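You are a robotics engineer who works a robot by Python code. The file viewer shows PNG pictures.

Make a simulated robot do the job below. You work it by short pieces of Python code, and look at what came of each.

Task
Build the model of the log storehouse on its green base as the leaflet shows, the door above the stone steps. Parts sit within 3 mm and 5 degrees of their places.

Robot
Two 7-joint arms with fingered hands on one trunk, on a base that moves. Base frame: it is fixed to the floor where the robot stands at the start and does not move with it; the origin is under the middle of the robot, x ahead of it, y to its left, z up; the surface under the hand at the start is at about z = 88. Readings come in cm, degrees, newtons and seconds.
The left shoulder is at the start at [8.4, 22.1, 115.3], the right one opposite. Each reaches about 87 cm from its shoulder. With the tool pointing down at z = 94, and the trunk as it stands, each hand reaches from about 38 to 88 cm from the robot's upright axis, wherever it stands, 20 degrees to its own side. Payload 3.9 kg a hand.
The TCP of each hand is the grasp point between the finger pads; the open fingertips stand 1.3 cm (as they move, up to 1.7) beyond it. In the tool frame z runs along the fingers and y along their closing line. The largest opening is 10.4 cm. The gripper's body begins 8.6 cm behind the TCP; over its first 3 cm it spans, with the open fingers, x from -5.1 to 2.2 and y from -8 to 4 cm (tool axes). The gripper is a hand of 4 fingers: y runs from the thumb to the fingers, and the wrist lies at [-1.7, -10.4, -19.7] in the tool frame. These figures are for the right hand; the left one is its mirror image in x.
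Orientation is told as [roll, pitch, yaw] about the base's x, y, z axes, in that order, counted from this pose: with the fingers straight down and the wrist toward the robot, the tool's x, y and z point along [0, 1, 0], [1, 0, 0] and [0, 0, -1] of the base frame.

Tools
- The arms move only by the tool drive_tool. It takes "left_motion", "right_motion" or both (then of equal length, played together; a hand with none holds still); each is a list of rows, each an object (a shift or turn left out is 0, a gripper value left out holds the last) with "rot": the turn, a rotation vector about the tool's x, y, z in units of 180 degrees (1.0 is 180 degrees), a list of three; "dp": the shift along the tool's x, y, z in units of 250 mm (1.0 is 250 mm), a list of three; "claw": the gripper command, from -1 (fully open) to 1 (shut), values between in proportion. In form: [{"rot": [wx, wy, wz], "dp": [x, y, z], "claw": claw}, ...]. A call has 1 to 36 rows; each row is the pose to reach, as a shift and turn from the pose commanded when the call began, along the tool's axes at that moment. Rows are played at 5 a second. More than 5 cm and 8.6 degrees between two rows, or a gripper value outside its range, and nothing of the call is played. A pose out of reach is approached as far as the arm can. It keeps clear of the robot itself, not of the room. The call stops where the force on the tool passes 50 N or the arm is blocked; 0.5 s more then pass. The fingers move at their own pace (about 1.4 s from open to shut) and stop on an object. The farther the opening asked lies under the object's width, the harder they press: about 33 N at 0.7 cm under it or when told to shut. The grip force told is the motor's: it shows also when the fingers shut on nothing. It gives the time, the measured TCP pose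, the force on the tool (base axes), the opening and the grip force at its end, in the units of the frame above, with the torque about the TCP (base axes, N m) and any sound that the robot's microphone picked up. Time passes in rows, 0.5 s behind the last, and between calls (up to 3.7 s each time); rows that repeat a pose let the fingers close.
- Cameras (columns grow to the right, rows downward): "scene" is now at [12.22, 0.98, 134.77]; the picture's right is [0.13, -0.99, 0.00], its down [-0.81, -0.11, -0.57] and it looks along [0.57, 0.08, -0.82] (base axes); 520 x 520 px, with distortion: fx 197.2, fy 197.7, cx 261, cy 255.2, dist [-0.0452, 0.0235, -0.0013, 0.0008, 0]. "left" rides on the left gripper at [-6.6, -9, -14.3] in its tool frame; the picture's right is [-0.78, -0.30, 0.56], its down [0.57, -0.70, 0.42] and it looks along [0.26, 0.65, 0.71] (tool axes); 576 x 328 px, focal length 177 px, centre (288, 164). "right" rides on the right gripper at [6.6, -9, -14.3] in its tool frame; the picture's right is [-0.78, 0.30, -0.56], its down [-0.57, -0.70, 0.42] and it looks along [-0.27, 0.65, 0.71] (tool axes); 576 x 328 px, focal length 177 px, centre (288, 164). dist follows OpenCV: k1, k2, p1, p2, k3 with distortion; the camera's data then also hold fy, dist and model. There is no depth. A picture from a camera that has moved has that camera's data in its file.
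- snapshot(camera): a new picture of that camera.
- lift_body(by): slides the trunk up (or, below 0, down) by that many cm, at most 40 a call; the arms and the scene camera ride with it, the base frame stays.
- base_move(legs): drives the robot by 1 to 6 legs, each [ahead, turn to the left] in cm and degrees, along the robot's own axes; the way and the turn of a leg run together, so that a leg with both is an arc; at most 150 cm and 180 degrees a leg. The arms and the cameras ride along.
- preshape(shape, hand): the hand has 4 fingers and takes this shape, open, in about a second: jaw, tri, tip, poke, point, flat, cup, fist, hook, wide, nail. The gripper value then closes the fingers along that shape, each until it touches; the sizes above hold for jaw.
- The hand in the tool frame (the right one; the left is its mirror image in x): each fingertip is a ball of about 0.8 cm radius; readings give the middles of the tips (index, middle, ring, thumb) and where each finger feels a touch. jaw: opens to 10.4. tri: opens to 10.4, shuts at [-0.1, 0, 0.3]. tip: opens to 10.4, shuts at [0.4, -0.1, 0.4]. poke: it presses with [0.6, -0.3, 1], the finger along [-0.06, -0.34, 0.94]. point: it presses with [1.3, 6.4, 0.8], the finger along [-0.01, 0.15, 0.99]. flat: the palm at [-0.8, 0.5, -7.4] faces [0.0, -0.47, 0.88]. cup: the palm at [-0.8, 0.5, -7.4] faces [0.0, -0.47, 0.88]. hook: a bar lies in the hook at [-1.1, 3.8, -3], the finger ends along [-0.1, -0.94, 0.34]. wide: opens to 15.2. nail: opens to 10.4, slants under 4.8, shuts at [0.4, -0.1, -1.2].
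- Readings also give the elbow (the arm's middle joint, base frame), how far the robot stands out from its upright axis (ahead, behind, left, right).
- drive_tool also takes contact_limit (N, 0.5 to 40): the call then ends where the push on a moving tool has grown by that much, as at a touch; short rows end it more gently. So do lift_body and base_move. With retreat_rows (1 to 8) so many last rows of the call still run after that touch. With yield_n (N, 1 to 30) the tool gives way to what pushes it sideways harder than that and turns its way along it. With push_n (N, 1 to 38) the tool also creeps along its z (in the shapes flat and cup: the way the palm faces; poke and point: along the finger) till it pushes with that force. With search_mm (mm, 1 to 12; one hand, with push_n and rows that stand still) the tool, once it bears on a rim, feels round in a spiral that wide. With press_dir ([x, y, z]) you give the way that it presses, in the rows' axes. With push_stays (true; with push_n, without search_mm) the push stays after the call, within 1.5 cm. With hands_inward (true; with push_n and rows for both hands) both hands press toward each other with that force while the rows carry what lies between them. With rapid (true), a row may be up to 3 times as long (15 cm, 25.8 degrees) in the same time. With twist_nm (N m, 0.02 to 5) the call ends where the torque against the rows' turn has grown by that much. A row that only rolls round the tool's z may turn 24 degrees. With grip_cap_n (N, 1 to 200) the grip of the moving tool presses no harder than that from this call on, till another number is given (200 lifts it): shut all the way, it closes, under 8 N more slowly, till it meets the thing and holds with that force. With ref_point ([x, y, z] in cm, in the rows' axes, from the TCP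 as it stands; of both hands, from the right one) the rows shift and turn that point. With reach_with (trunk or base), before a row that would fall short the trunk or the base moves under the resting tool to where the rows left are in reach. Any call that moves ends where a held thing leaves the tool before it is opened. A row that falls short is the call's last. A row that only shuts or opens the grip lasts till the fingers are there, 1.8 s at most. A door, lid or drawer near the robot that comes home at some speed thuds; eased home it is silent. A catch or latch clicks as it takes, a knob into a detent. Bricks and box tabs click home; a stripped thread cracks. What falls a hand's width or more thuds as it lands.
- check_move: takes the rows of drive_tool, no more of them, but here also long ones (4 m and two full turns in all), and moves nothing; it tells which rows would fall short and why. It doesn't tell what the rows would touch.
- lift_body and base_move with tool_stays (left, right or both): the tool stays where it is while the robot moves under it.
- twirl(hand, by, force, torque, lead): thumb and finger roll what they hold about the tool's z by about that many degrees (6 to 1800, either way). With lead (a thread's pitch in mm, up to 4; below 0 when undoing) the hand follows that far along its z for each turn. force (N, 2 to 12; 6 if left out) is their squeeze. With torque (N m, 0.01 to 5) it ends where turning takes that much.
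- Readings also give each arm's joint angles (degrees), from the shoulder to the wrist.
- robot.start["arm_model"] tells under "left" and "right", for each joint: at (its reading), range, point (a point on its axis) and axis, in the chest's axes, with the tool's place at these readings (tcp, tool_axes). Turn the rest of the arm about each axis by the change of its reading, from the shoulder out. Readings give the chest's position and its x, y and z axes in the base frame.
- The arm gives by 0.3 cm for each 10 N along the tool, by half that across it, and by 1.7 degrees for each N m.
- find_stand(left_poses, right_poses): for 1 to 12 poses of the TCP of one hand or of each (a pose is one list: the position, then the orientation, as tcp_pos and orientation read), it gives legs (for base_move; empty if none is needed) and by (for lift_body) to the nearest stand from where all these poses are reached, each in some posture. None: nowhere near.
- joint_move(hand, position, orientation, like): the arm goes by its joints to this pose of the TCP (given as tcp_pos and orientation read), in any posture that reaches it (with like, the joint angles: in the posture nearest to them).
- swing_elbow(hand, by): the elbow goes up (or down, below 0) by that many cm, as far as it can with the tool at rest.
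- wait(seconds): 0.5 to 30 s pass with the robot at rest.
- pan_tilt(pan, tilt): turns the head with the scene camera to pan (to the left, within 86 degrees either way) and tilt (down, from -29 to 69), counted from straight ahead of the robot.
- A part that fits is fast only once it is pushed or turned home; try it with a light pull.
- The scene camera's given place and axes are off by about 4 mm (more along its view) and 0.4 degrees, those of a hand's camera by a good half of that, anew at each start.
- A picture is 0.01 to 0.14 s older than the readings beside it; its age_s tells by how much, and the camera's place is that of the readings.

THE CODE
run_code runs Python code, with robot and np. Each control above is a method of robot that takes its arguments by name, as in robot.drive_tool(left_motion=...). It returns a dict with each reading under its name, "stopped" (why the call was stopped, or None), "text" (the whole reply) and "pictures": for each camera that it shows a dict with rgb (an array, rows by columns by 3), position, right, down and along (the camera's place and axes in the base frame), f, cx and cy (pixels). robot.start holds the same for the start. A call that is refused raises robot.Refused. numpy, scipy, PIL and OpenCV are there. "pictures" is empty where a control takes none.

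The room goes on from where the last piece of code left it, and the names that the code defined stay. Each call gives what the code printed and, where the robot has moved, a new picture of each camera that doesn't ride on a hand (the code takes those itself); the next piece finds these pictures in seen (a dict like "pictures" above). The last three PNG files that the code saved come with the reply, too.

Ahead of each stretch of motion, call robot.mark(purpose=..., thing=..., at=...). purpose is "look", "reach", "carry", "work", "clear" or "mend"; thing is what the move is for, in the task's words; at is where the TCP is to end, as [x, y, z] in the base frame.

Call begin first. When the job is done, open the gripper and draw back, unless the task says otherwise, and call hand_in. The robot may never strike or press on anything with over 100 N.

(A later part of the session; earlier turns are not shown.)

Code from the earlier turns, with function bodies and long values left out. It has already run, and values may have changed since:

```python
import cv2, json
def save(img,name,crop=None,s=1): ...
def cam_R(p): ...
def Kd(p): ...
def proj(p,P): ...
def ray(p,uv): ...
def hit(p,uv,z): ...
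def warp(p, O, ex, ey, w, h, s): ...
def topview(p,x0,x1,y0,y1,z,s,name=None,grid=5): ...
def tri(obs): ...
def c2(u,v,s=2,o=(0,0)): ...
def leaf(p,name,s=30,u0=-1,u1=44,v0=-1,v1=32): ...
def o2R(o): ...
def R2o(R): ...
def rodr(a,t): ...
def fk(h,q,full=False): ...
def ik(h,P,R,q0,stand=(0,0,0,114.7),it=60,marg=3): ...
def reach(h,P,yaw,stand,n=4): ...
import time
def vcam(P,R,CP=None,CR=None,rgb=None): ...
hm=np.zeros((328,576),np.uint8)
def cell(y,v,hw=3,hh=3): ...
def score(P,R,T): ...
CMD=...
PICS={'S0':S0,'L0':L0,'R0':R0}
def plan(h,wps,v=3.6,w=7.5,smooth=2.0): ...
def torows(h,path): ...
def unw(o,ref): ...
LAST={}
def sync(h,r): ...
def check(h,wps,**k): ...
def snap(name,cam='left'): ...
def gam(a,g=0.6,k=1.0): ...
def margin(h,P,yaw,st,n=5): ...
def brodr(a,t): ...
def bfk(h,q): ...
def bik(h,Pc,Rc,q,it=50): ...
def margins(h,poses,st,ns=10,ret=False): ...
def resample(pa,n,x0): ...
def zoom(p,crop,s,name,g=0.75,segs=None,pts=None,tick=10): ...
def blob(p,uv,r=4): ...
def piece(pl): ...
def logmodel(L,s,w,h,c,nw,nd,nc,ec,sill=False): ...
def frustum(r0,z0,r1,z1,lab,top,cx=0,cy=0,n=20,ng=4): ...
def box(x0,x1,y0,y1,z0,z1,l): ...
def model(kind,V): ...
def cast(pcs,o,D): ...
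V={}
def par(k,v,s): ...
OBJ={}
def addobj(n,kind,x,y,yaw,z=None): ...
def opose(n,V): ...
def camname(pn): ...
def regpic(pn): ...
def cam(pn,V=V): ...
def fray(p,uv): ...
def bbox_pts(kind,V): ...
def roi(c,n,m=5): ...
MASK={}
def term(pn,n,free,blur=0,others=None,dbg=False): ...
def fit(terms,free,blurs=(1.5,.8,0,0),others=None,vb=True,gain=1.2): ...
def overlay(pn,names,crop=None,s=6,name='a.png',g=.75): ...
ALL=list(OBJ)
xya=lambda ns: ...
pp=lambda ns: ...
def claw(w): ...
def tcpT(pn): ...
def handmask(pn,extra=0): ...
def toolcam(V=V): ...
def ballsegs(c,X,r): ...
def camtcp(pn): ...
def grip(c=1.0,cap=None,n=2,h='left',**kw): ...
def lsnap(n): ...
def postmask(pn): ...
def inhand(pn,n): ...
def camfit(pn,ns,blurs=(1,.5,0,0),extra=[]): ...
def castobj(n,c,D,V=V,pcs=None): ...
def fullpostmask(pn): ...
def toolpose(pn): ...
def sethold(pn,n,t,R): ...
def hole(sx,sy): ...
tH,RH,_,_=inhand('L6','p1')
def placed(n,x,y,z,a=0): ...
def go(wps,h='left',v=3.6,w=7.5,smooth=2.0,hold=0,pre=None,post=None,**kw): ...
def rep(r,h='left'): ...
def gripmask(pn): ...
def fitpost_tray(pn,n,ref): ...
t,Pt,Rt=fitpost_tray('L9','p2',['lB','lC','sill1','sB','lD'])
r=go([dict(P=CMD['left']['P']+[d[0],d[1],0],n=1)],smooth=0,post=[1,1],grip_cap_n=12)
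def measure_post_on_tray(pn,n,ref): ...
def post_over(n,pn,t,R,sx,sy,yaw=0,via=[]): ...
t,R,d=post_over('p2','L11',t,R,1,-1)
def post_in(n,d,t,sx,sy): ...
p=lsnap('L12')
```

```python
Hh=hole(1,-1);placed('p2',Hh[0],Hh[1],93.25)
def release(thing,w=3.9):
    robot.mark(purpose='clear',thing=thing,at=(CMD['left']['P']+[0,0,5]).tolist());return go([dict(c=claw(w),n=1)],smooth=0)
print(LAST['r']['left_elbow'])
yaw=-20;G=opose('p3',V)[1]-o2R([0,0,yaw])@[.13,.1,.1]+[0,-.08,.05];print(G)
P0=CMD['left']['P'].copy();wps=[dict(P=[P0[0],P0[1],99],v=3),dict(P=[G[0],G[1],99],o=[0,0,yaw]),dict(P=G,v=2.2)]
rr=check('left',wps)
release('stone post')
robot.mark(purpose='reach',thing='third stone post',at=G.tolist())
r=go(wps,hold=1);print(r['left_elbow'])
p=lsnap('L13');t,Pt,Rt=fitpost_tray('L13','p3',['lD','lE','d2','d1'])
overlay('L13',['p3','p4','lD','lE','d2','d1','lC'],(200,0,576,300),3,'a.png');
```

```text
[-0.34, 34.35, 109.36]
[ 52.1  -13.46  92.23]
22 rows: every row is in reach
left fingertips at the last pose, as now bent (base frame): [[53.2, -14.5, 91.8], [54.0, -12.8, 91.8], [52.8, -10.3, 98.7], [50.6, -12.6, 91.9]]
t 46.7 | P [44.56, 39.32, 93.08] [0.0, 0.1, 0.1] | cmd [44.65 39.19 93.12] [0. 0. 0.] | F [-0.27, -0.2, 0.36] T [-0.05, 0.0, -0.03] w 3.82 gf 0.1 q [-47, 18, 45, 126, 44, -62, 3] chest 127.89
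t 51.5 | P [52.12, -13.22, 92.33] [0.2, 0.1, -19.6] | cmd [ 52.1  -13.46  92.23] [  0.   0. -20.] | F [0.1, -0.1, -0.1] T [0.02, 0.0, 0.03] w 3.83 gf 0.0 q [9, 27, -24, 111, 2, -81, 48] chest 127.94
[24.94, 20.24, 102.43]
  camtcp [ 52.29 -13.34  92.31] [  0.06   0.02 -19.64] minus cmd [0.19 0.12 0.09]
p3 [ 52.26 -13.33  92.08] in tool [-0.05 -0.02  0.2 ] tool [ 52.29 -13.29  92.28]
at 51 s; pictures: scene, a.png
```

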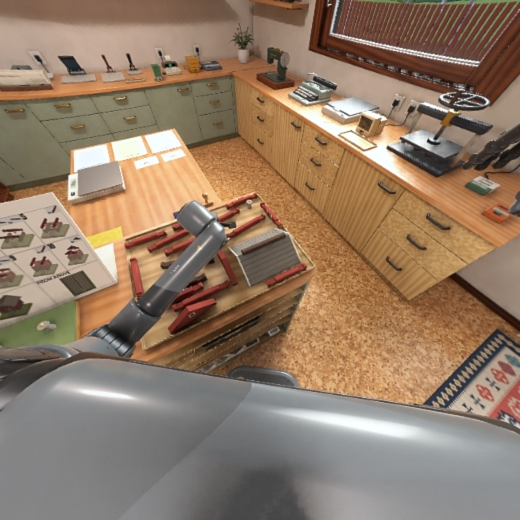

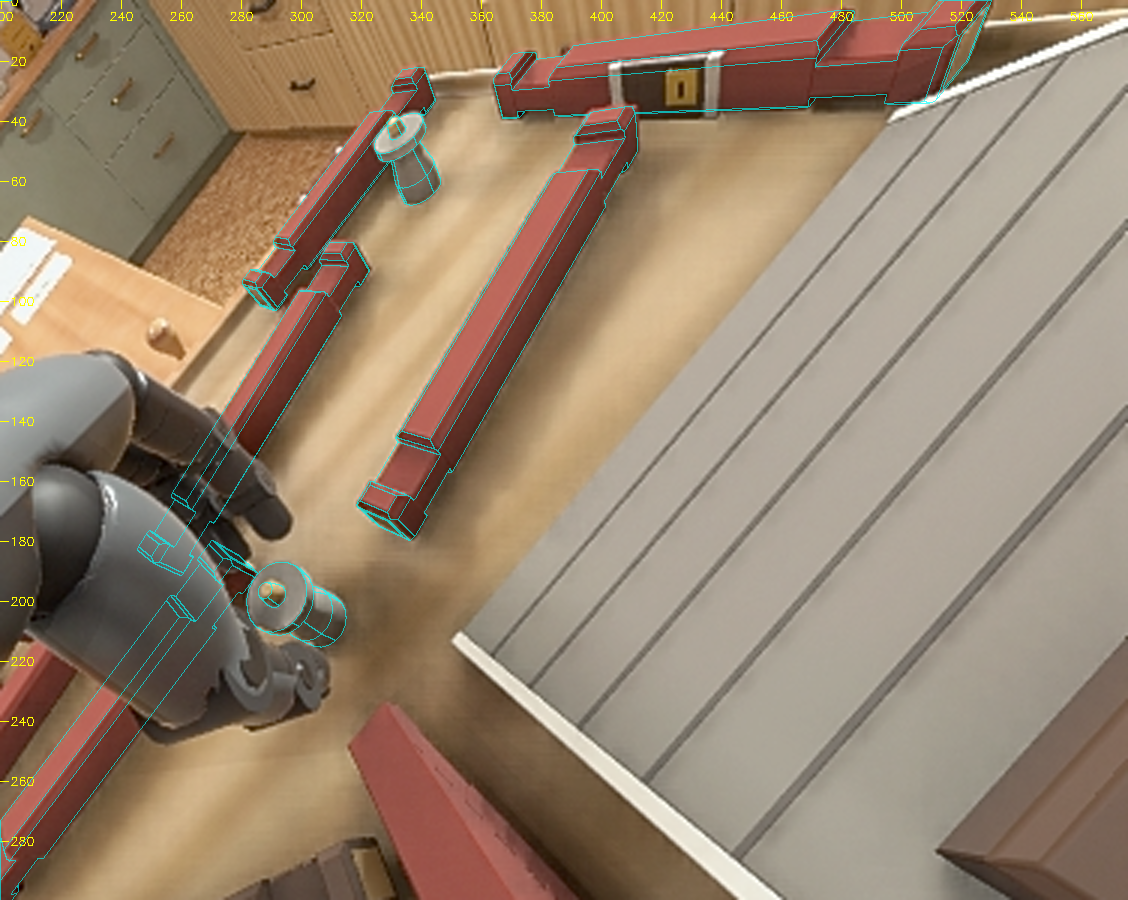

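```python
d=Rt@(t-[.13,.1,.1]);print(d)
r=go([dict(P=CMD['left']['P']+d*[.8,.8,.5],n=1)],smooth=0,post=[1,1],grip_cap_n=12);print(r['left_fingertips'])
p=lsnap('L14');t,R=measure_post_on_tray('L14','p3',['lD','lE','d2','d1'])
overlay('L14',['p3'],(265,170,325,225),12,'c.png')
Hh=hole(-1,1);P0=CMD['left']['P']
check('left',[dict(P=[P0[0],P0[1],99.5],v=3),dict(P=[48,22,100],o=[0,0,-5]),dict(P=[Hh[0],Hh[1],100],o=[0,0,0]),dict(P=Hh+[0,0,2.7])]);
```

```text
[-0.17 -0.13 -0.1 ]
t 53.3 | P [51.95, -13.51, 92.18] [0.2, 0.1, -19.6] | cmd [ 51.96 -13.56  92.18] [  0.   0. -20.] | F [0.2, 0.12, 0.5] T [0.01, 0.04, -0.01] w 1.7 gf 8.3 q [9, 27, -24, 111, 2, -81, 48] chest 127.94
    left_touch [[-0.49, 1.1, 0.35], [0.76, 0.98, 0.36], None, [0.05, -1.12, 0.32]]
[[-0.81, 1.57, 0.39], [1.09, 1.46, 0.45], [3.01, -0.79, -5.66], [-0.16, -1.84, 0.31]]
  camtcp [ 52.02 -13.6   92.24] [ -0.04  -0.01 -19.62] minus cmd [ 0.06 -0.04  0.06]
top in tool [0.15 0.1  0.14] foot [ 0.17 -0.06  3.39] tool [ 52.07 -13.54  92.21]
25 rows: every row is in reach
left fingertips at the last pose, as now bent (base frame): [[37.1, 49.6, 92.8], [37.0, 51.5, 92.8], [34.8, 53.4, 98.9], [33.7, 50.3, 92.9]]
at 53 s; pictures: scene, c.png
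```

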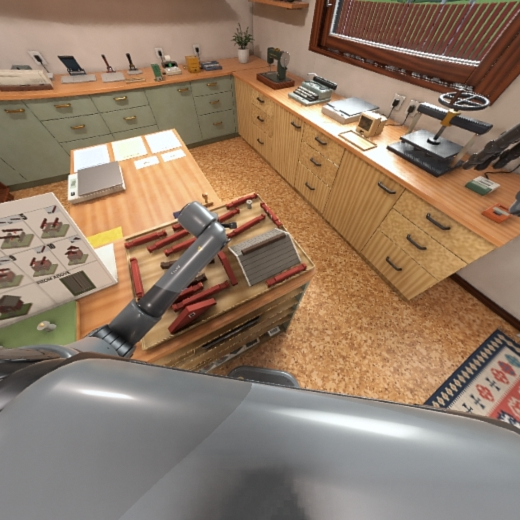

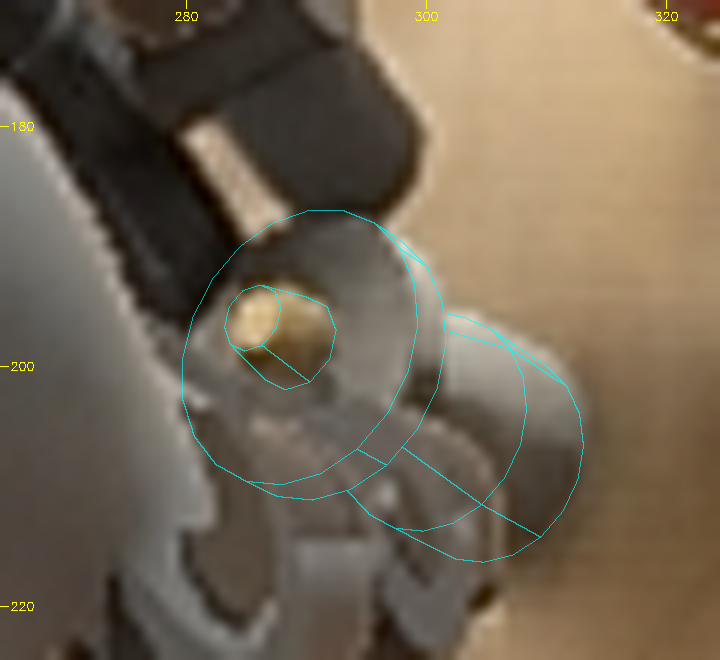

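```python
t,R,d=post_over('p3','L15',t,R,-1,1,via=[dict(P=[48,22,100],o=[0,0,-5])]);print(LAST['r']['left_elbow'])
```

```text
t 58.8 | P [35.62, 50.3, 95.59] [0.1, 0.0, 0.1] | cmd [35.7  50.13 95.79] [0. 0. 0.] | F [0.1, 0.1, -1.3] T [0.01, 0.02, 0.0] w 1.53 gf 11.8 q [-50, 11, 66, 121, 64, -70, -21] chest 127.93
    left_touch [[-0.51, 0.98, 0.42], [0.87, 0.99, 0.34], None, [0.04, -1.11, 0.23]]
  camtcp [35.6  50.28 95.56] [ 0.06 -0.01  0.12] minus cmd [-0.11  0.15 -0.23]
camcorr [-0.03  0.02 -0.16  0.05  0.1   0.  ]
top [0.15 0.06 0.14] foot [ 0.16 -0.02  3.39] tool [35.5  50.24 95.67] [-0.02  0.01  0.05] delta [ 0.17 -0.1  -1.68]
[-3.88, 32.55, 110.0]
at 59 s; pictures: scene, a.png, b.png
```

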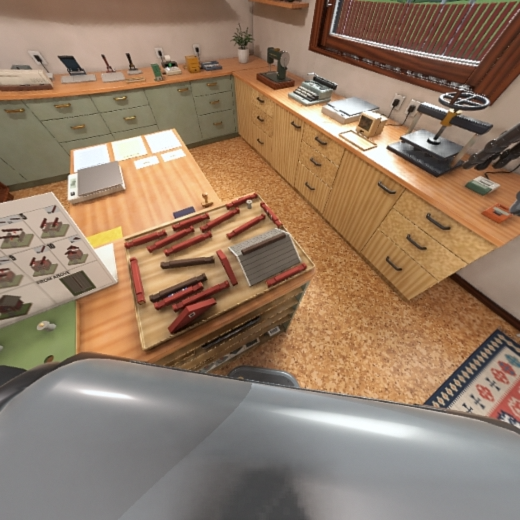

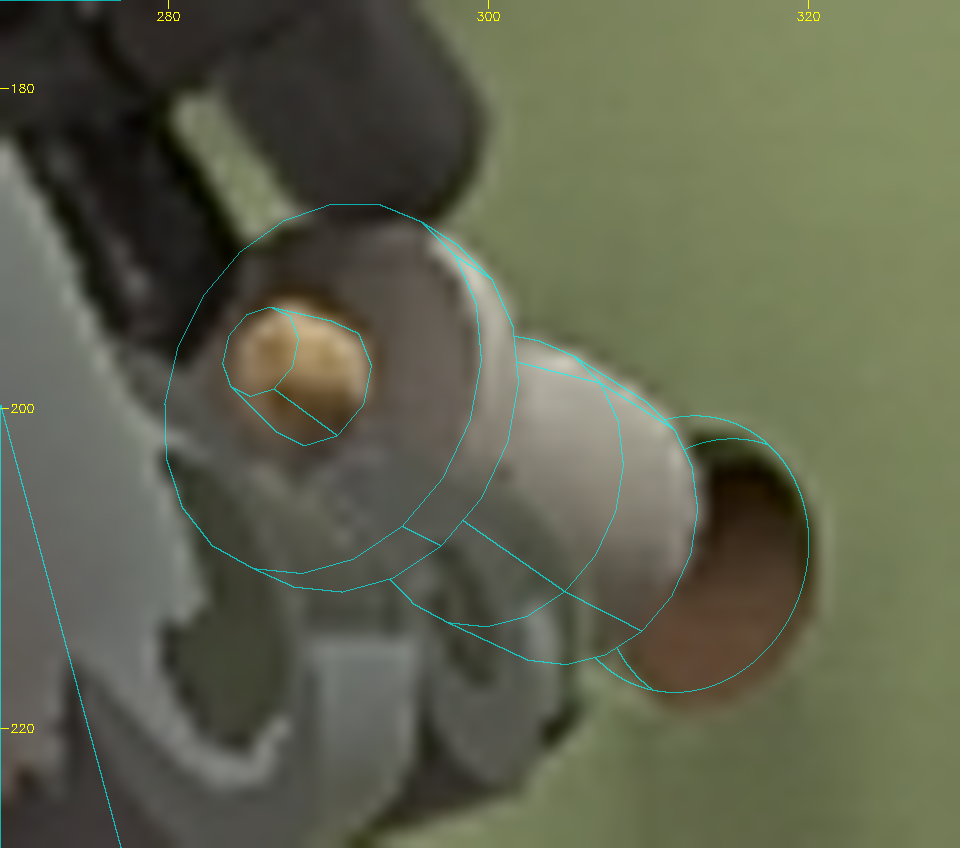

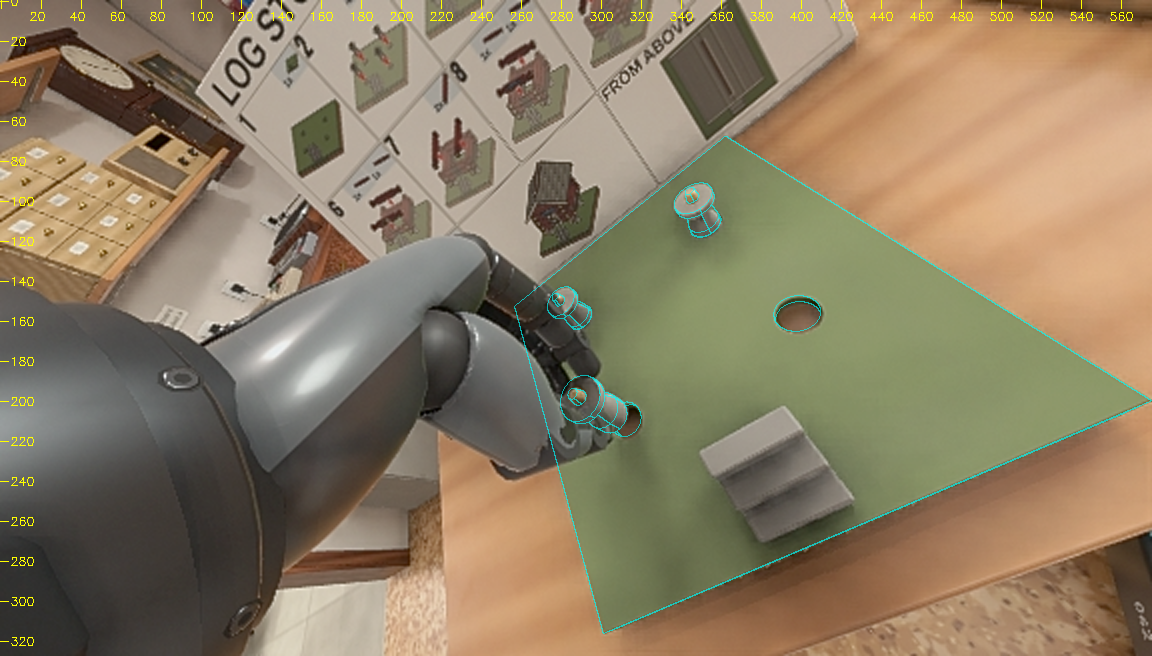

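```python
fullpostmask('L7');fullpostmask('L11');fullpostmask('L15')
for pn in('L11','L15'):
    for n in('p1','p2'):
        if (pn,n)==('L11','p2'):continue
        b=roi(cam(pn),n,1);MASK[pn][b[1]:b[3],b[0]:b[2]]=1
BP=['L7','L11','L15'];BT=[(pn,'base') for pn in ['L0','L1']+BP]
sd=fit(BT,xya(['base'])+['base.z','bf','br','bw','hr','hd']+pp(BP+['L0','L1']),blurs=(1,.7,.5,0,0,0,0),vb=False,others=[],gain=1.4);print({k:round(float(V[k]),2) for k,s in sd.items()})
sethold('L15','p3',t,R);Pt,Rt=toolpose('L15');ft=t+R@[0,0,-V['pH']];d=hole(-1,1)-(Pt+Rt@ft);print(Pt,d)
overlay('L15',['p3','base'],(270,175,330,228),12,'a.png');overlay('L15',['p2','base'],(330,60,430,175),8,'b.png');
```

```text
{'base.x': 40.18, 'base.y': 44.77, 'base.a': 0.01, 'base.z': 90.55, 'bf': 13.21, 'br': 10.48, 'bw': 10.97, 'hr': 1.05, 'hd': 0.77, 'L7.0': -0.06, 'L7.1': 0.05, 'L7.2': -0.1, 'L7.3': 0.09, 'L7.4': 0.1, 'L7.5': -0.04, 'L11.0': -0.04, 'L11.1': -0.01, 'L11.2': 0.07, 'L11.3': 0.11, 'L11.4': 0.01, 'L11.5': -0.04, 'L15.0': 0.03, 'L15.1': -0.03, 'L15.2': -0.07, 'L15.3': 0.11, 'L15.4': -0.06, 'L15.5': -0.13, 'L0.0': 0.03, 'L0.1': 0.02, 'L0.2': 0.02, 'L0.3': -0.02, 'L0.4': 0.04, 'L0.5': -0.01, 'L1.0': 0.07, 'L1.1': -0.03, 'L1.2': 0.06, 'L1.3': 0.09, 'L1.4': 0.07, 'L1.5': -0.05}
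[35.59 50.22 95.62] [ 0.09 -0.11 -1.69]
at 59 s; pictures: a.png, b.png
```

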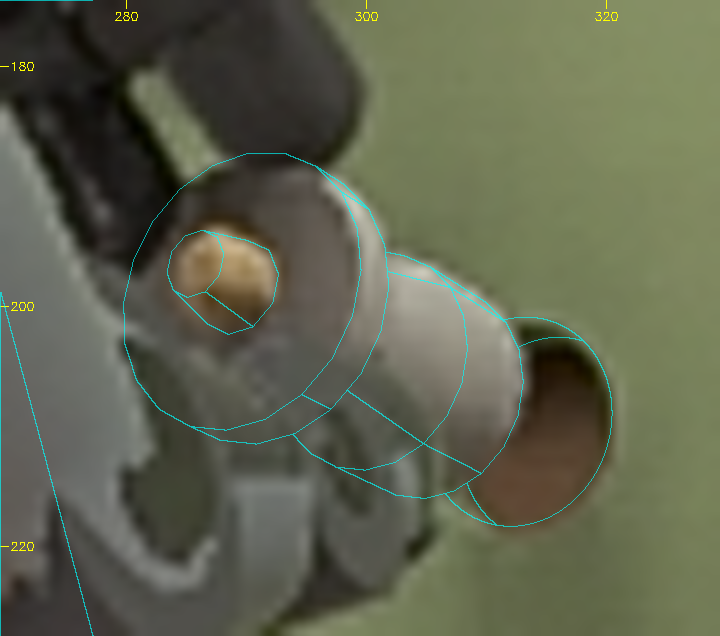

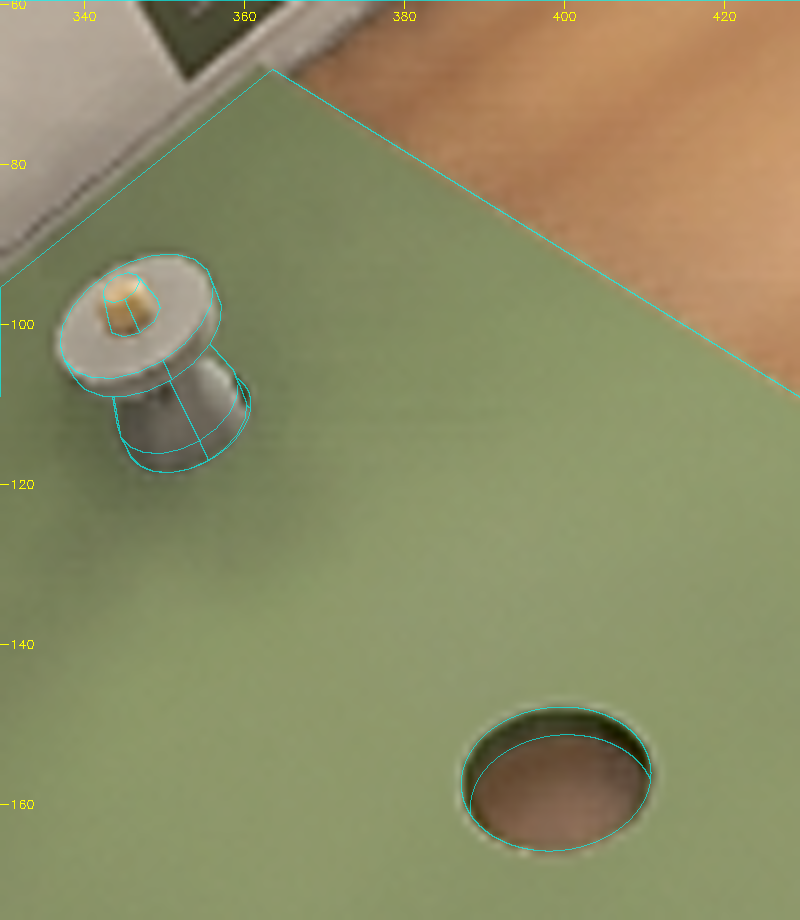

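```python
d[0]-=.03
dep=post_in('p3',d,t,-1,1)
p=lsnap('L16');fullpostmask('L16');camfit('L16',['base'],blurs=(.5,0,0));print(toolpose('L16')[0],'foot z',toolpose('L16')[0][2]-t[2]-V['pH'])
zoom(p,(270,175,330,228),12,'b.png');
handmask('L13');handmask('L14')
fit([(pn,n) for pn in('L3','L13','L14') for n in('p4','d1','d2','lE','lD')],xya(['p4','d1','d2','lE','lD'])+pp(['L13','L14']),blurs=(.5,0,0,0),vb=False,gain=1.4)
for n in('p4','d1','d2','lE','lD'):print(n,opose(n,V)[1],round(V[n+'.a'],2))
```

```text
t 62.3 | P [35.7, 50.14, 93.3] [0.1, 0.0, 0.1] | cmd [35.77 50.02 93.3 ] [0. 0. 0.] | F [-0.2, 0.0, 1.5] T [0.01, 0.03, 0.01] w 1.53 gf 12.7 q [-49, 10, 64, 119, 62, -68, -22] chest 127.93
   STOP: stopped in row 15 (left hand): the force on the tool changed by as much as was asked; the commanded pose now lies on the row's line, as far along as the tool got
    left_touch [[-0.48, 1.05, 0.4], [0.86, 1.05, 0.29], None, [0.11, -1.2, 0.31]]
depth below rim 0.8
  camtcp [35.72 50.01 93.44] [0.08 0.   0.13] minus cmd [-0.04 -0.01  0.14]
[35.69 50.03 93.32] foot z 89.93517770279637
p4 [ 64.03 -32.81  92.08] 0.0
d1 [ 68.26 -31.17  89.94] -86.81
d2 [ 54.96 -38.07  89.94] 0.6
lE [ 53.87 -26.49  89.94] -79.35
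lD [ 62.   -18.7   89.94] -78.92
at 62 s; pictures: scene, b.png
```

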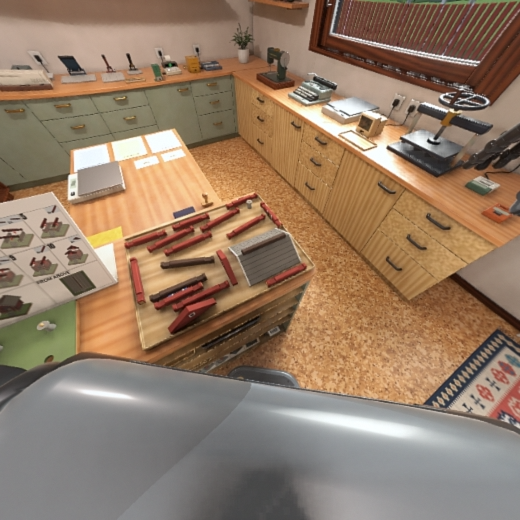

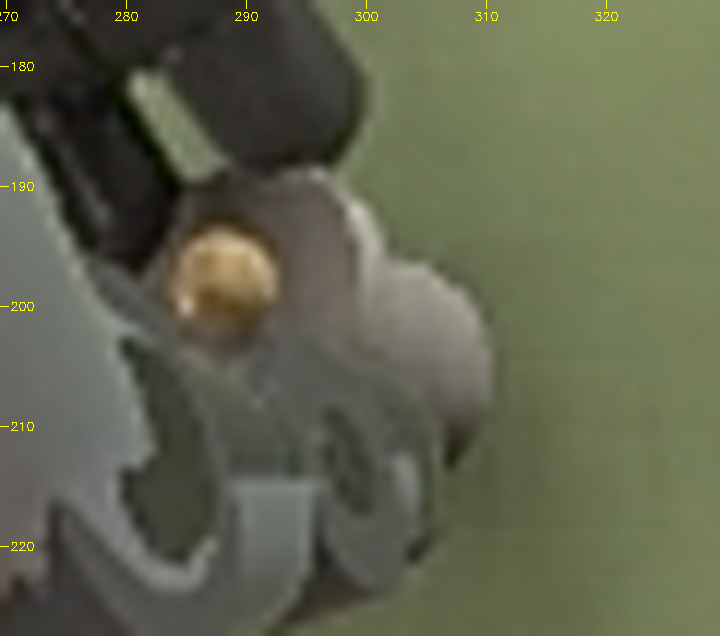

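```python
Hh=hole(-1,1);placed('p3',Hh[0],Hh[1],93.2)
yaw=-45;G=opose('p4',V)[1]-o2R([0,0,yaw])@[.13,.1,.1]+[-.1,-.15,0];print(G)
P0=CMD['left']['P'].copy();wps=[dict(P=[P0[0],P0[1],99.5],v=3),dict(P=[48,22,100],o=[0,0,-12]),dict(P=[G[0],G[1],99.5],o=[0,0,yaw]),dict(P=G,v=2.2)]
rr=check('left',wps)
if 'every row is in reach' in rr['text']:
    release('stone post')
    robot.mark(purpose='reach',thing='fourth stone post',at=G.tolist())
    r=go(wps,hold=1,v=4.2);print(r['left_elbow'])
    p=lsnap('L17');t,Pt,Rt=fitpost_tray('L17','p4',['lE','d2','d1'])
    overlay('L17',['p4','lD','lE','d2','d1'],(150,0,576,328),3,'a.png');
```

```text
[ 63.77 -32.98  92.18]
32 rows: every row is in reach
left fingertips at the last pose, as now bent (base frame): [[64.3, -34.4, 91.8], [65.6, -33.0, 91.9], [65.6, -30.3, 98.6], [62.6, -31.5, 91.9]]
t 63.8 | P [35.73, 50.14, 93.25] [0.1, 0.0, 0.1] | cmd [35.77 50.02 93.3 ] [0. 0. 0.] | F [-0.11, -0.03, 0.53] T [-0.02, 0.02, 0.02] w 3.81 gf 0.0 q [-49, 10, 64, 119, 62, -67, -22] chest 127.93
t 70.0 | P [63.93, -32.86, 92.19] [0.0, -0.3, -44.6] | cmd [ 63.77 -32.98  92.18] [  0.   0. -45.] | F [-0.1, 0.1, 0.5] T [0.02, 0.0, -0.02] w 3.86 gf 0.1 q [51, 14, -27, 50, 24, -55, 19] chest 127.93
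[33.55, 1.18, 112.55]
  camtcp [ 64.   -33.03  92.17] [ -0.08  -0.09 -44.62] minus cmd [ 0.24 -0.05 -0.  ]
p4 [ 63.96 -32.78  92.08] in tool [ 0.03 -0.2   0.07] tool [ 64.08 -32.94  92.15]
at 70 s; pictures: scene, a.png
```

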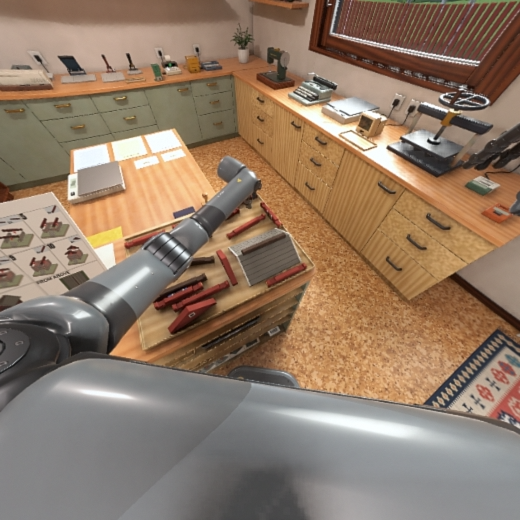

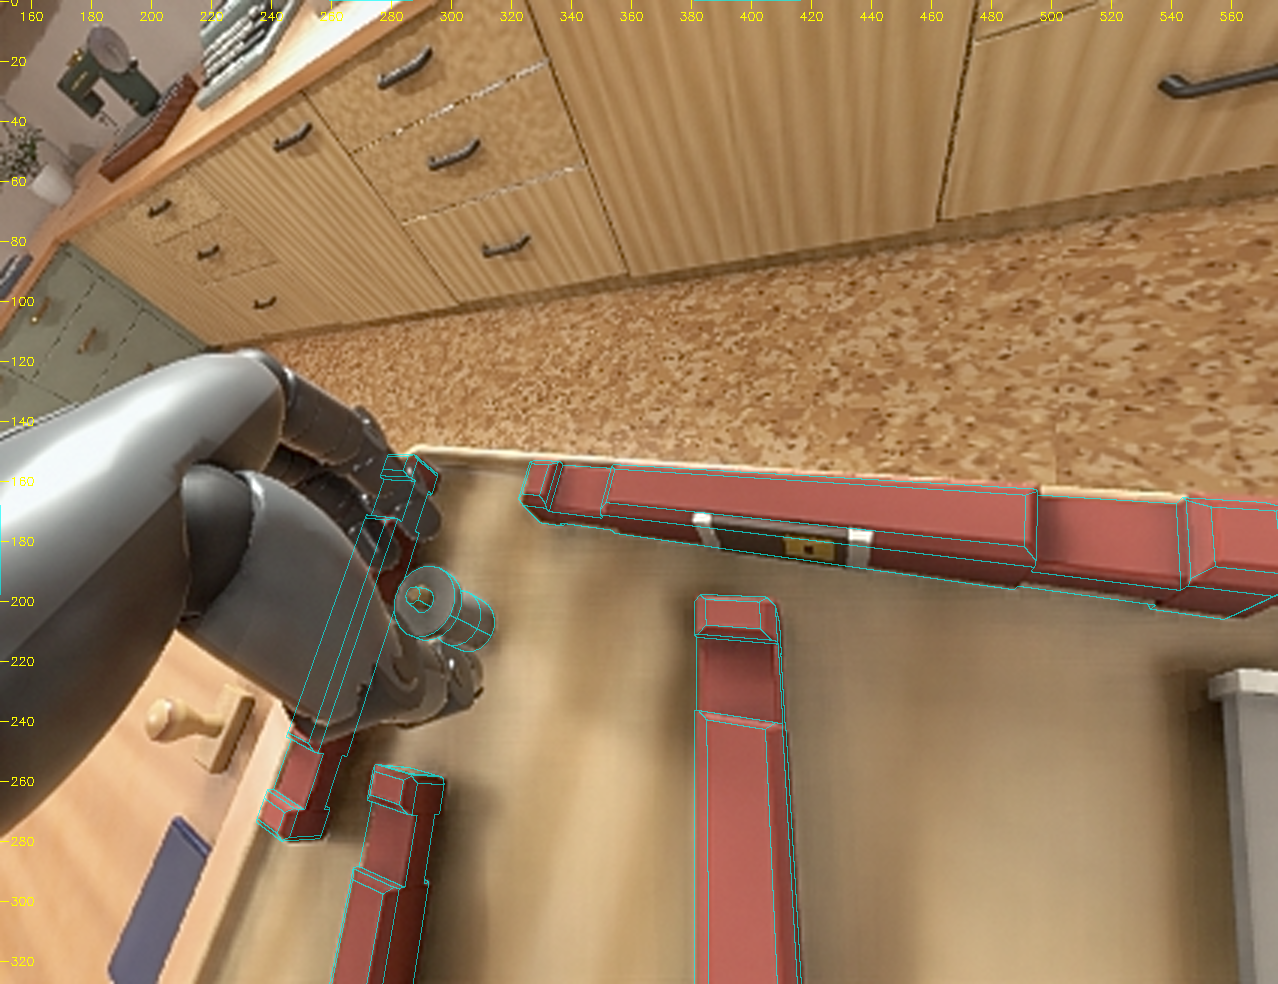

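```python
d=Rt@(t-[.13,.1,.1]);print(d)
r=go([dict(P=CMD['left']['P']+d*[.8,.8,.5],n=1)],smooth=0,post=[1,1],grip_cap_n=12);print(r['left_fingertips'])
p=lsnap('L18');t,R=measure_post_on_tray('L18','p4',['lD','lE','d2'])
overlay('L18',['p4'],(265,170,325,225),12,'c.png')
Hh=hole(-1,-1);P0=CMD['left']['P'];via=[dict(P=[47,18,100],o=[0,0,-10])]
rr=check('left',[dict(P=[P0[0],P0[1],99.5],v=3)]+via+[dict(P=[Hh[0],Hh[1],100],o=[0,0,0]),dict(P=Hh+[0,0,2.7])]);
if 'every row is in reach' in rr['text'] and all(x is not None for i,x in enumerate(r['left_touch']) if i!=2):
    t,R,d=post_over('p4','L19',t,R,-1,-1,via=via);print(LAST['r']['left_elbow'])
```

```text
[-0.28  0.14  0.03]
t 72.0 | P [63.69, -32.8, 92.36] [0.0, -0.2, -44.6] | cmd [ 63.54 -32.87  92.19] [  0.   0. -45.] | F [0.22, 0.05, -0.33] T [-0.01, 0.03, 0.02] w 1.64 gf 11.6 q [50, 14, -27, 51, 24, -56, 19] chest 127.93
    left_touch [[-0.63, 1.23, 0.35], [0.93, 1.23, 0.4], None, [0.09, -1.0, 0.29]]
[[-0.72, 1.77, 0.46], [1.04, 1.73, 0.4], [3.05, -0.67, -5.89], [0.03, -1.6, 0.3]]
  camtcp [ 63.84 -32.91  92.26] [ -0.19  -0.17 -44.67] minus cmd [ 0.3  -0.05  0.07]
top in tool [0.14 0.08 0.17] foot [ 0.25 -0.23  3.41] tool [ 63.9  -32.77  92.25]
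28 rows: left hand would fall short: row 21, 22, 23, 24, 25, 26, 27, 28 (row 21: joint 2 at its end (1 is at the shoulder); short by 3.3 cm and 1.0 degrees; another posture of the arm reaches the last pose; with reach_with the robot looks for a place from which the rows are in reach)
left fingertips at the last pose, as now bent (base frame): [[37.3, 38.6, 92.8], [37.3, 40.5, 92.8], [34.9, 42.4, 99.2], [34.0, 39.4, 92.9]]
at 72 s; pictures: scene, c.png
```

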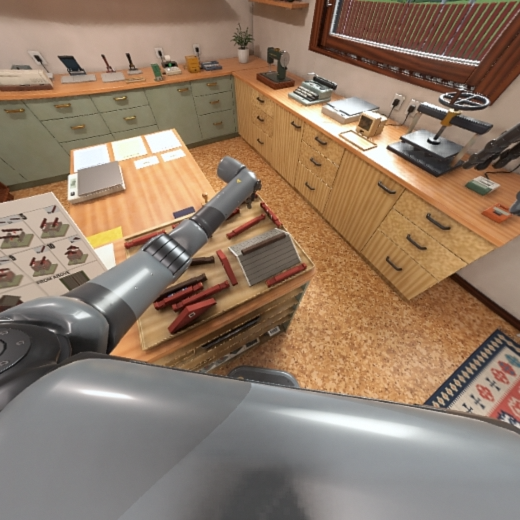

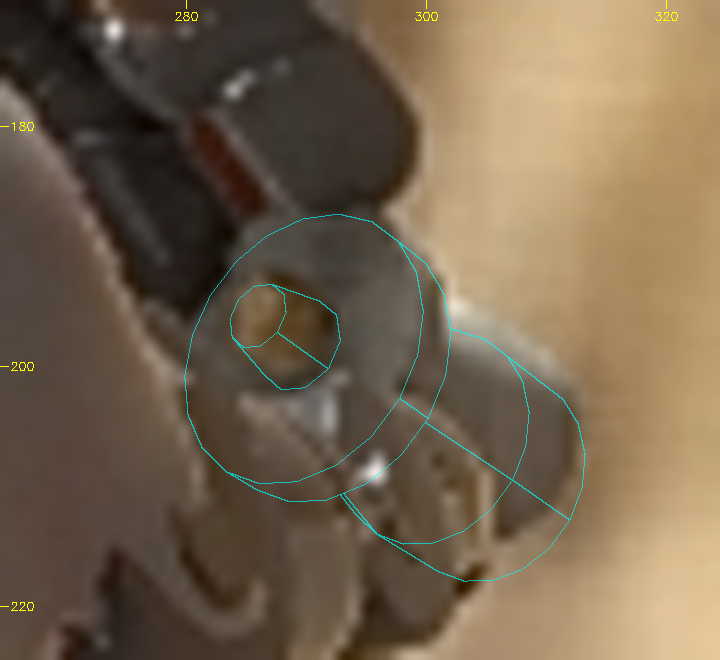

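```python
def chk(wps,h='left',**k):
    path=plan(h,wps,**k)
    if len(path)>36:path=path[np.linspace(0,len(path)-1,36).round().astype(int)]
    t_=robot.check_move(**{h+'_motion':torows(h,path)})['text'].split('\n')[0]
    return 'OK' if 'every row is in reach' in t_ else '%d rows: '%len(path)+t_.replace('left hand would fall short: ','')[:230]
for via,yaw in [([dict(P=[52,20,100],o=[0,0,-10])],0),([dict(P=[50,18,100],o=[0,0,-10]),dict(P=[44,39,100],o=[0,0,0])],0),([dict(P=[50,18,100],o=[0,0,0])],30),([dict(P=[50,18,100],o=[0,0,10])],50),([dict(P=[47,18,100],o=[0,0,-35])],-30),([dict(P=[47,18,100],o=[0,0,-45])],-45)]:
    print(via,yaw,chk([dict(P=[P0[0],P0[1],99.5],v=3)]+via+[dict(P=[Hh[0],Hh[1],100],o=[0,0,yaw]),dict(P=Hh+[0,0,2.7])]))
```

```text
[{'P': [52, 20, 100], 'o': [0, 0, -10]}] 0 OK
[{'P': [50, 18, 100], 'o': [0, 0, -10]}, {'P': [44, 39, 100], 'o': [0, 0, 0]}] 0 OK
[{'P': [50, 18, 100], 'o': [0, 0, 0]}] 30 29 rows: row 22, 23, 24, 25, 26, 27, 28, 29 (row 22: the arm would meet the robot's body; short by 2.0 cm and 2.0 degrees; another posture of the arm reaches the last pose; with reach_with the robot looks for a place from which the rows ar
[{'P': [50, 18, 100], 'o': [0, 0, 10]}] 50 29 rows: row 23, 24, 25, 26, 27, 28, 29 (row 23: the arm would meet the robot's body; short by 3.8 cm and 6.0 degrees; another posture of the arm reaches the last pose; with reach_with the robot looks for a place from which the rows are in
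[{'P': [47, 18, 100], 'o': [0, 0, -35]}] -30 OK
[{'P': [47, 18, 100], 'o': [0, 0, -45]}] -45 OK
at 72 s; pictures: scene
```

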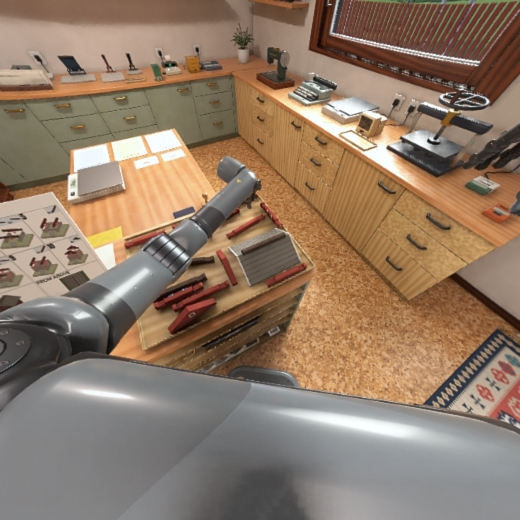

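```python
def basemask(pn,held_post=True):
    m=handmask(pn);c=cam(pn);R_,t_=opose('base',V)
    if held_post:cv2.line(m,(288,197),(305,206),1,21)
    # rear edge (leaflet behind it), steps and placed posts
    X=t_+np.array([[V['br'],y,0] for y in np.linspace(-10.3,11,30)])@R_.T;ok=(X-c['position'])@c['along']>3
    if ok.sum()>1:cv2.polylines(m,[proj(c,X[ok]).round().astype(np.int32)],False,1,9)
    for n in OBJ:
        if n!='base' and not OBJ[n]['tray'] and not OBJ[n].get('off'):
            Ro,to=opose(n,V);X=bbox_pts(OBJ[n]['kind'],V)@Ro.T+to;X=X[(X-c['position'])@c['along']>3]
            if len(X)>3:cv2.fillConvexPoly(m,cv2.convexHull(proj(c,X).round().astype(np.int32)),1)
    return m
fullpostmask=basemask;par('br',10.65,.01)
t=np.array([.14,.15,.17]);R=RH
t,R,d=post_over('p4','L19',t,R,-1,-1,yaw=-30,via=[dict(P=[47,18,100],o=[0,0,-35])]);print(LAST['r']['left_elbow'])
```

```text
t 78.1 | P [35.49, 39.25, 95.68] [0.2, 0.1, -29.9] | cmd [35.49 39.17 95.77] [  0.   0. -30.] | F [0.2, -0.2, -0.4] T [-0.02, 0.02, 0.02] w 1.65 gf 8.2 q [-53, 10, 60, 131, 76, -76, -40] chest 127.97
    left_touch [[-0.54, 1.13, 0.35], [0.97, 1.26, 0.38], None, [0.12, -1.02, 0.26]]
  camtcp [35.61 39.04 95.65] [  0.11   0.02 -30.02] minus cmd [ 0.11 -0.12 -0.12]
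camcorr [ 0.02  0.03 -0.1  -0.02 -0.    0.07]
top [0.16 0.12 0.17] foot [0.16 0.04 3.42] tool [35.52 39.07 95.69] [  0.16   0.06 -30.06] delta [ 0.05  0.07 -1.72]
[-5.14, 31.89, 110.43]
at 78 s; pictures: scene, a.png, b.png
```

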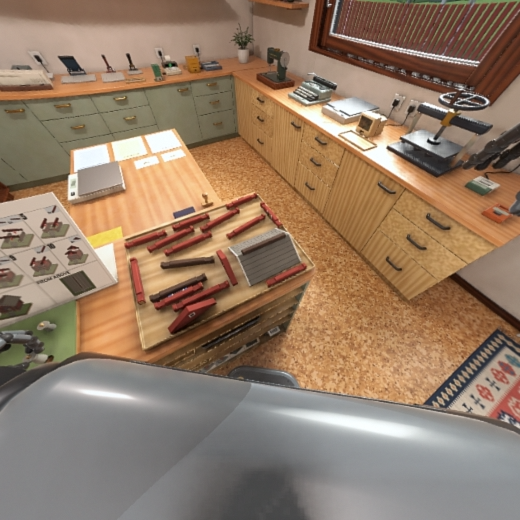

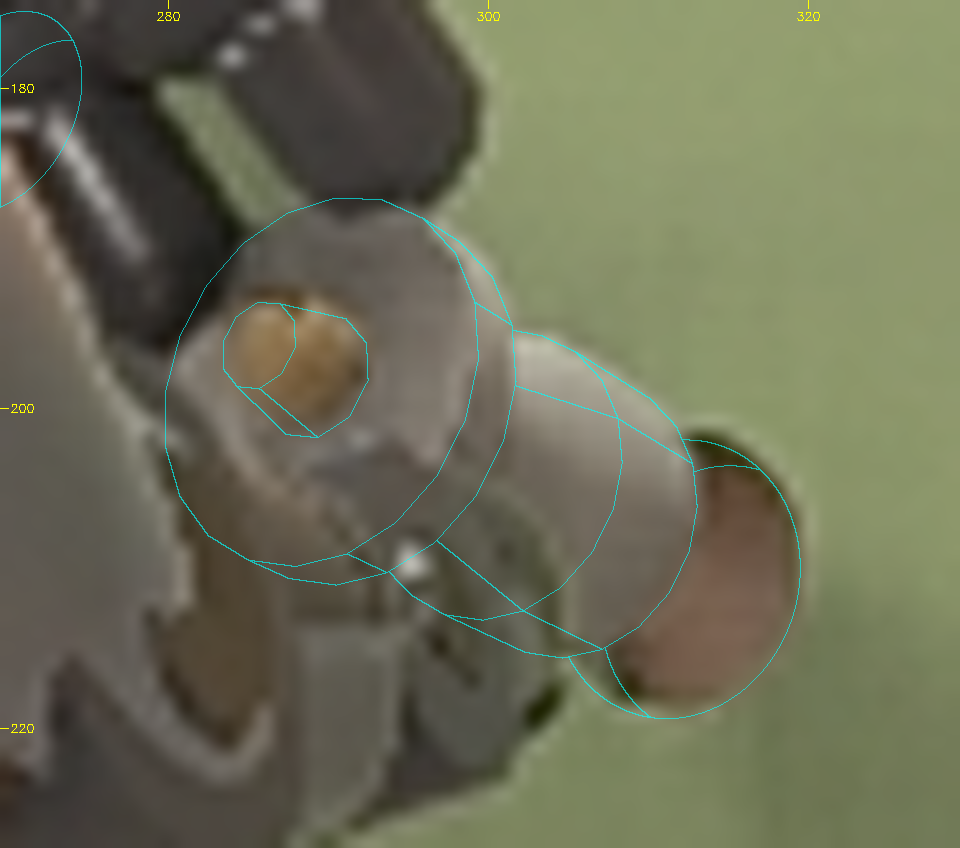

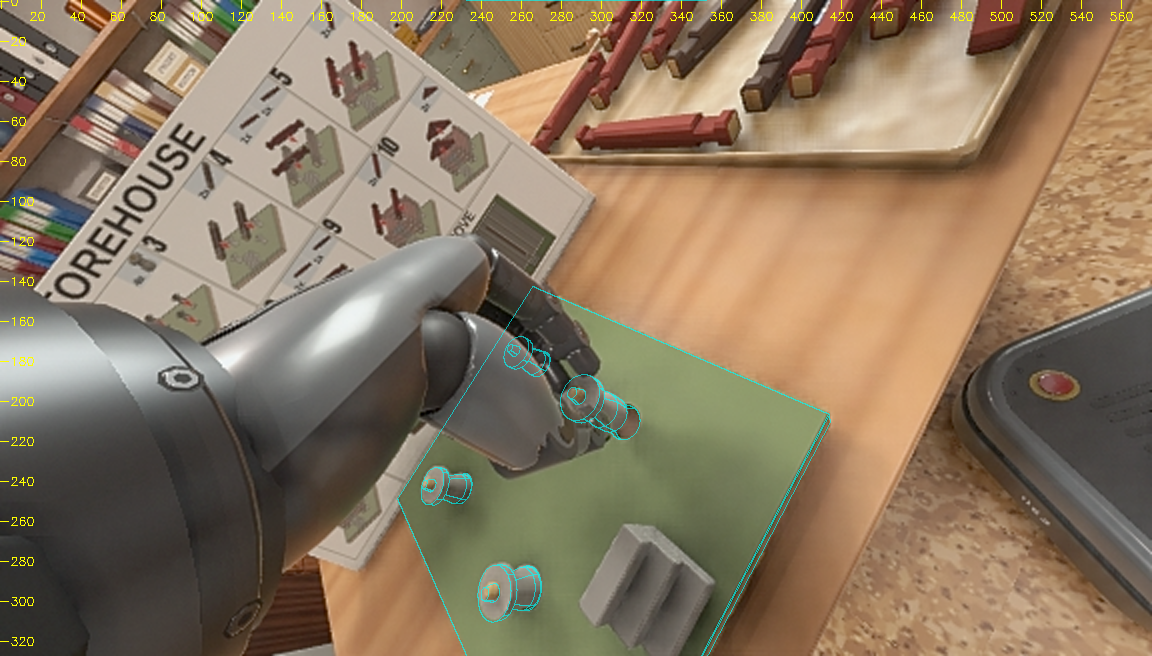

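```python
d[0]+=.02
dep=post_in('p4',d,t,-1,-1)
p=lsnap('L20');basemask('L20');camfit('L20',['base'],blurs=(.5,0,0));print(toolpose('L20')[0],'foot z',toolpose('L20')[0][2]-t[2]-V['pH'])
zoom(p,(270,175,330,228),12,'b.png');zoom(p,(300,0,576,90),5,'a.png');
```

```text
t 81.7 | P [35.29, 39.41, 93.29] [0.2, 0.1, -29.9] | cmd [35.57 39.24 93.29] [  0.   0. -30.] | F [-0.4, 0.0, 0.2] T [-0.02, -0.07, 0.02] w 1.73 gf 10.4 q [-52, 8, 58, 129, 74, -74, -42] chest 127.97
   STOP: stopped in row 15 (left hand): the force on the tool changed by as much as was asked; the commanded pose now lies on the row's line, as far along as the tool got
    left_touch [[-0.53, 1.1, 0.39], [0.95, 1.09, 0.35], None, [0.13, -1.02, 0.24]]
depth below rim 0.76
  camtcp [35.47 39.19 93.4 ] [  0.16   0.15 -30.05] minus cmd [-0.1  -0.04  0.11]
[35.5  39.21 93.33] foot z 89.90285238575797
at 82 s; pictures: scene, b.png, a.png
```

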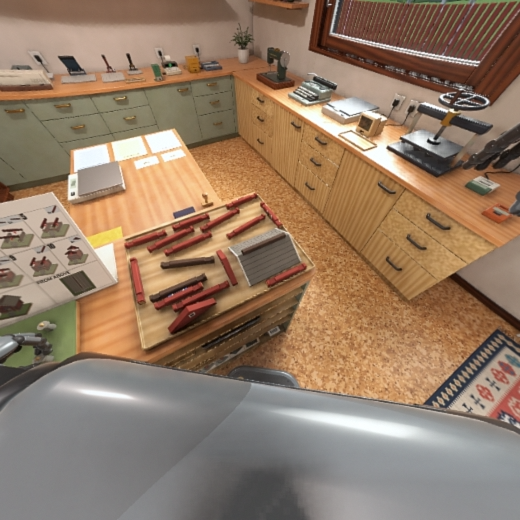

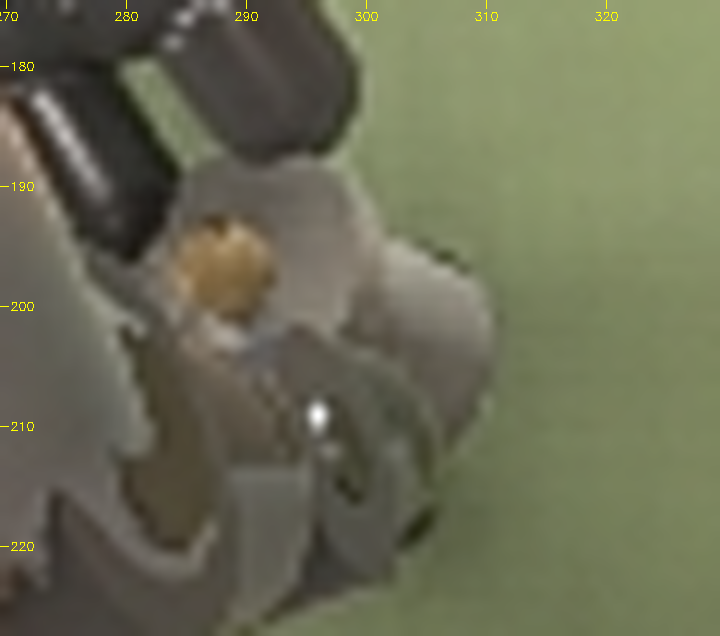

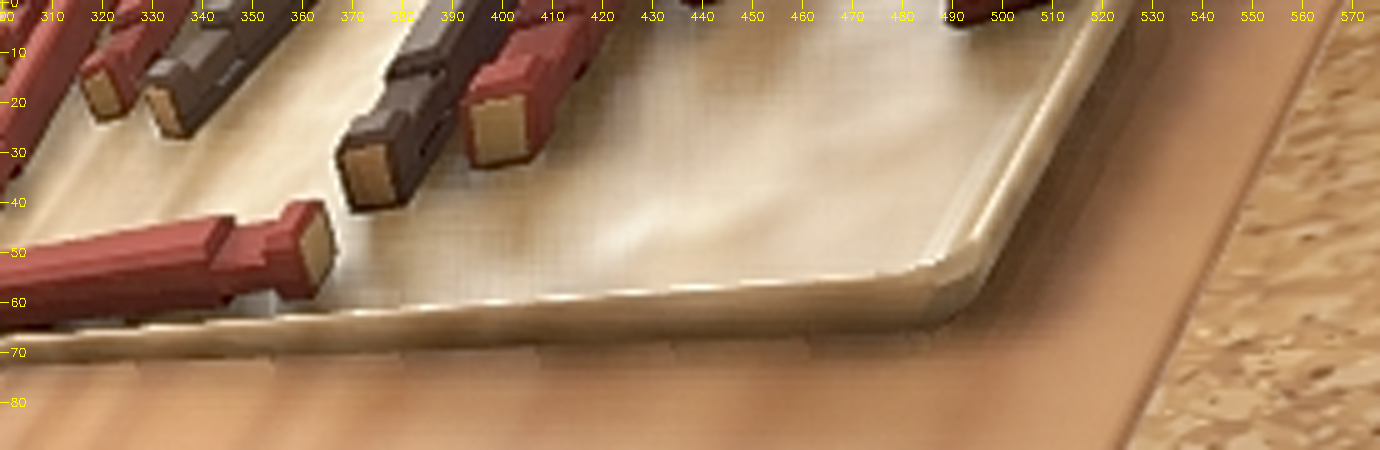

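```python
Hh=hole(-1,-1);placed('p4',Hh[0],Hh[1],93.17)
for pn in('L6','L9','L10','L13','L14','L17','L18'):
    m=handmask(pn);cv2.line(m,(288,197),(305,206),1,23)
for pn in('L7','L11','L15','L19'):basemask(pn)
for pn in('L0','L1'):
    m=hm.copy();c=cam(pn);R_,t_=opose('base',V);X=t_+np.array([[V['br'],y,0] for y in np.linspace(-10.3,11,30)])@R_.T;cv2.polylines(m,[proj(c,X).round().astype(np.int32)],False,1,5);MASK[pn]=m
TR_=[n for n in ALL if OBJ[n]['tray']]
GP=['L0','L1','L2','L3','L5','L9','L13','L17'];BP=['L7','L11','L15','L19']
GT=[(pn,n) for pn in GP+['L19','L11'] for n in TR_ if OBJ[n]['kind']!='gable']+[(pn,'base') for pn in ['L0','L1']+BP]+[('L3','g2'),('L13','g2')]
t0=time.time()
sd=fit(GT,xya([n for n in TR_ if n not in('g1','sC')]+['base'])+['zt','base.z','left.f','h','bf','hd']+pp(GP+BP+['left']),blurs=(.5,0,0,0,0),gain=1.4)
print(time.time()-t0,{k:(round(float(V[k]),2),round(float(sd[k]),2)) for k in ['zt','base.z','left.f','h','bf','hd']+pp(['left'])})
for n in GP+BP:print(n,np.array([V[k] for k in pp([n])]))
for n in TR_+['base']:print(n,opose(n,V)[1],round(V[n+'.a'],2))
```

```text
blur 0.5 err 12.1 n 87 max step 0.468 hd
blur 0 err 12.3 n 88 max step 0.240 left.f
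blur 0 err 12.0 n 88 max step 0.097 d1.a
blur 0 err 11.8 n 88 max step 0.099 hd
blur 0 err 11.6 n 88 max step 0.061 left.f
48.88745188713074 {'zt': (88.76, 0.22), 'base.z': (90.51, 0.22), 'left.f': (0.39, 0.11), 'h': (2.32, 0.0), 'bf': (13.21, 0.01), 'hd': (0.22, 0.17), 'left.0': (-0.11, 0.13), 'left.1': (-0.01, 0.11), 'left.2': (0.08, 0.16), 'left.3': (0.02, 0.04), 'left.4': (-0.04, 0.04), 'left.5': (-0.02, 0.04)}
L0 [ 0.06 -0.02  0.1  -0.02 -0.13  0.08]
L1 [ 0.02  0.   -0.    0.02  0.13  0.01]
L2 [ 0.01  0.02 -0.03 -0.1  -0.02  0.12]
L3 [ 0.    0.1   0.01  0.13  0.09 -0.09]
L5 [-0.04 -0.04 -0.06  0.02  0.04 -0.02]
L9 [-0.04  0.04  0.05  0.06 -0.04 -0.01]
L13 [ 0.12 -0.06 -0.04 -0.16 -0.19  0.01]
L17 [-0.09 -0.03 -0.02  0.02 -0.01 -0.12]
L7 [ 0.   -0.01 -0.02  0.01  0.01 -0.  ]
L11 [-0.07  0.01  0.08  0.01  0.18  0.  ]
L15 [ 0.03 -0.02 -0.01  0.09 -0.06 -0.09]
L19 [ 0.01  0.01 -0.05 -0.08 -0.02  0.12]
sill1 [48.23 -1.23 89.92] 70.42
sill2 [40.28  4.03 89.92] 88.91
lA [49.64 15.62 89.92] -0.42
lB [61.37  1.21 89.92] -82.79
lC [56.21 -3.92 89.92] -87.03
lD [ 61.89 -18.85  89.92] -79.05
lE [ 53.74 -26.64  89.92] -79.46
lF [34.11 -1.53 89.92] 90.09
sA [65.92  9.78 89.92] 88.39
sB [66.43 -8.   89.92] 89.78
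d1 [ 68.17 -31.35  89.92] -87.25
d2 [ 54.78 -38.33  89.92] 0.37
d3 [37.34  4.73 89.92] 90.72
sC [ 27.72 -28.48  89.92] 89.46
g1 [29.66  3.13 88.76] 99.58
g2 [ 40.43 -12.35  88.76] -0.25
base [40.18 44.65 90.51] -0.17
at 82 s; pictures: none, as the robot has not moved
```

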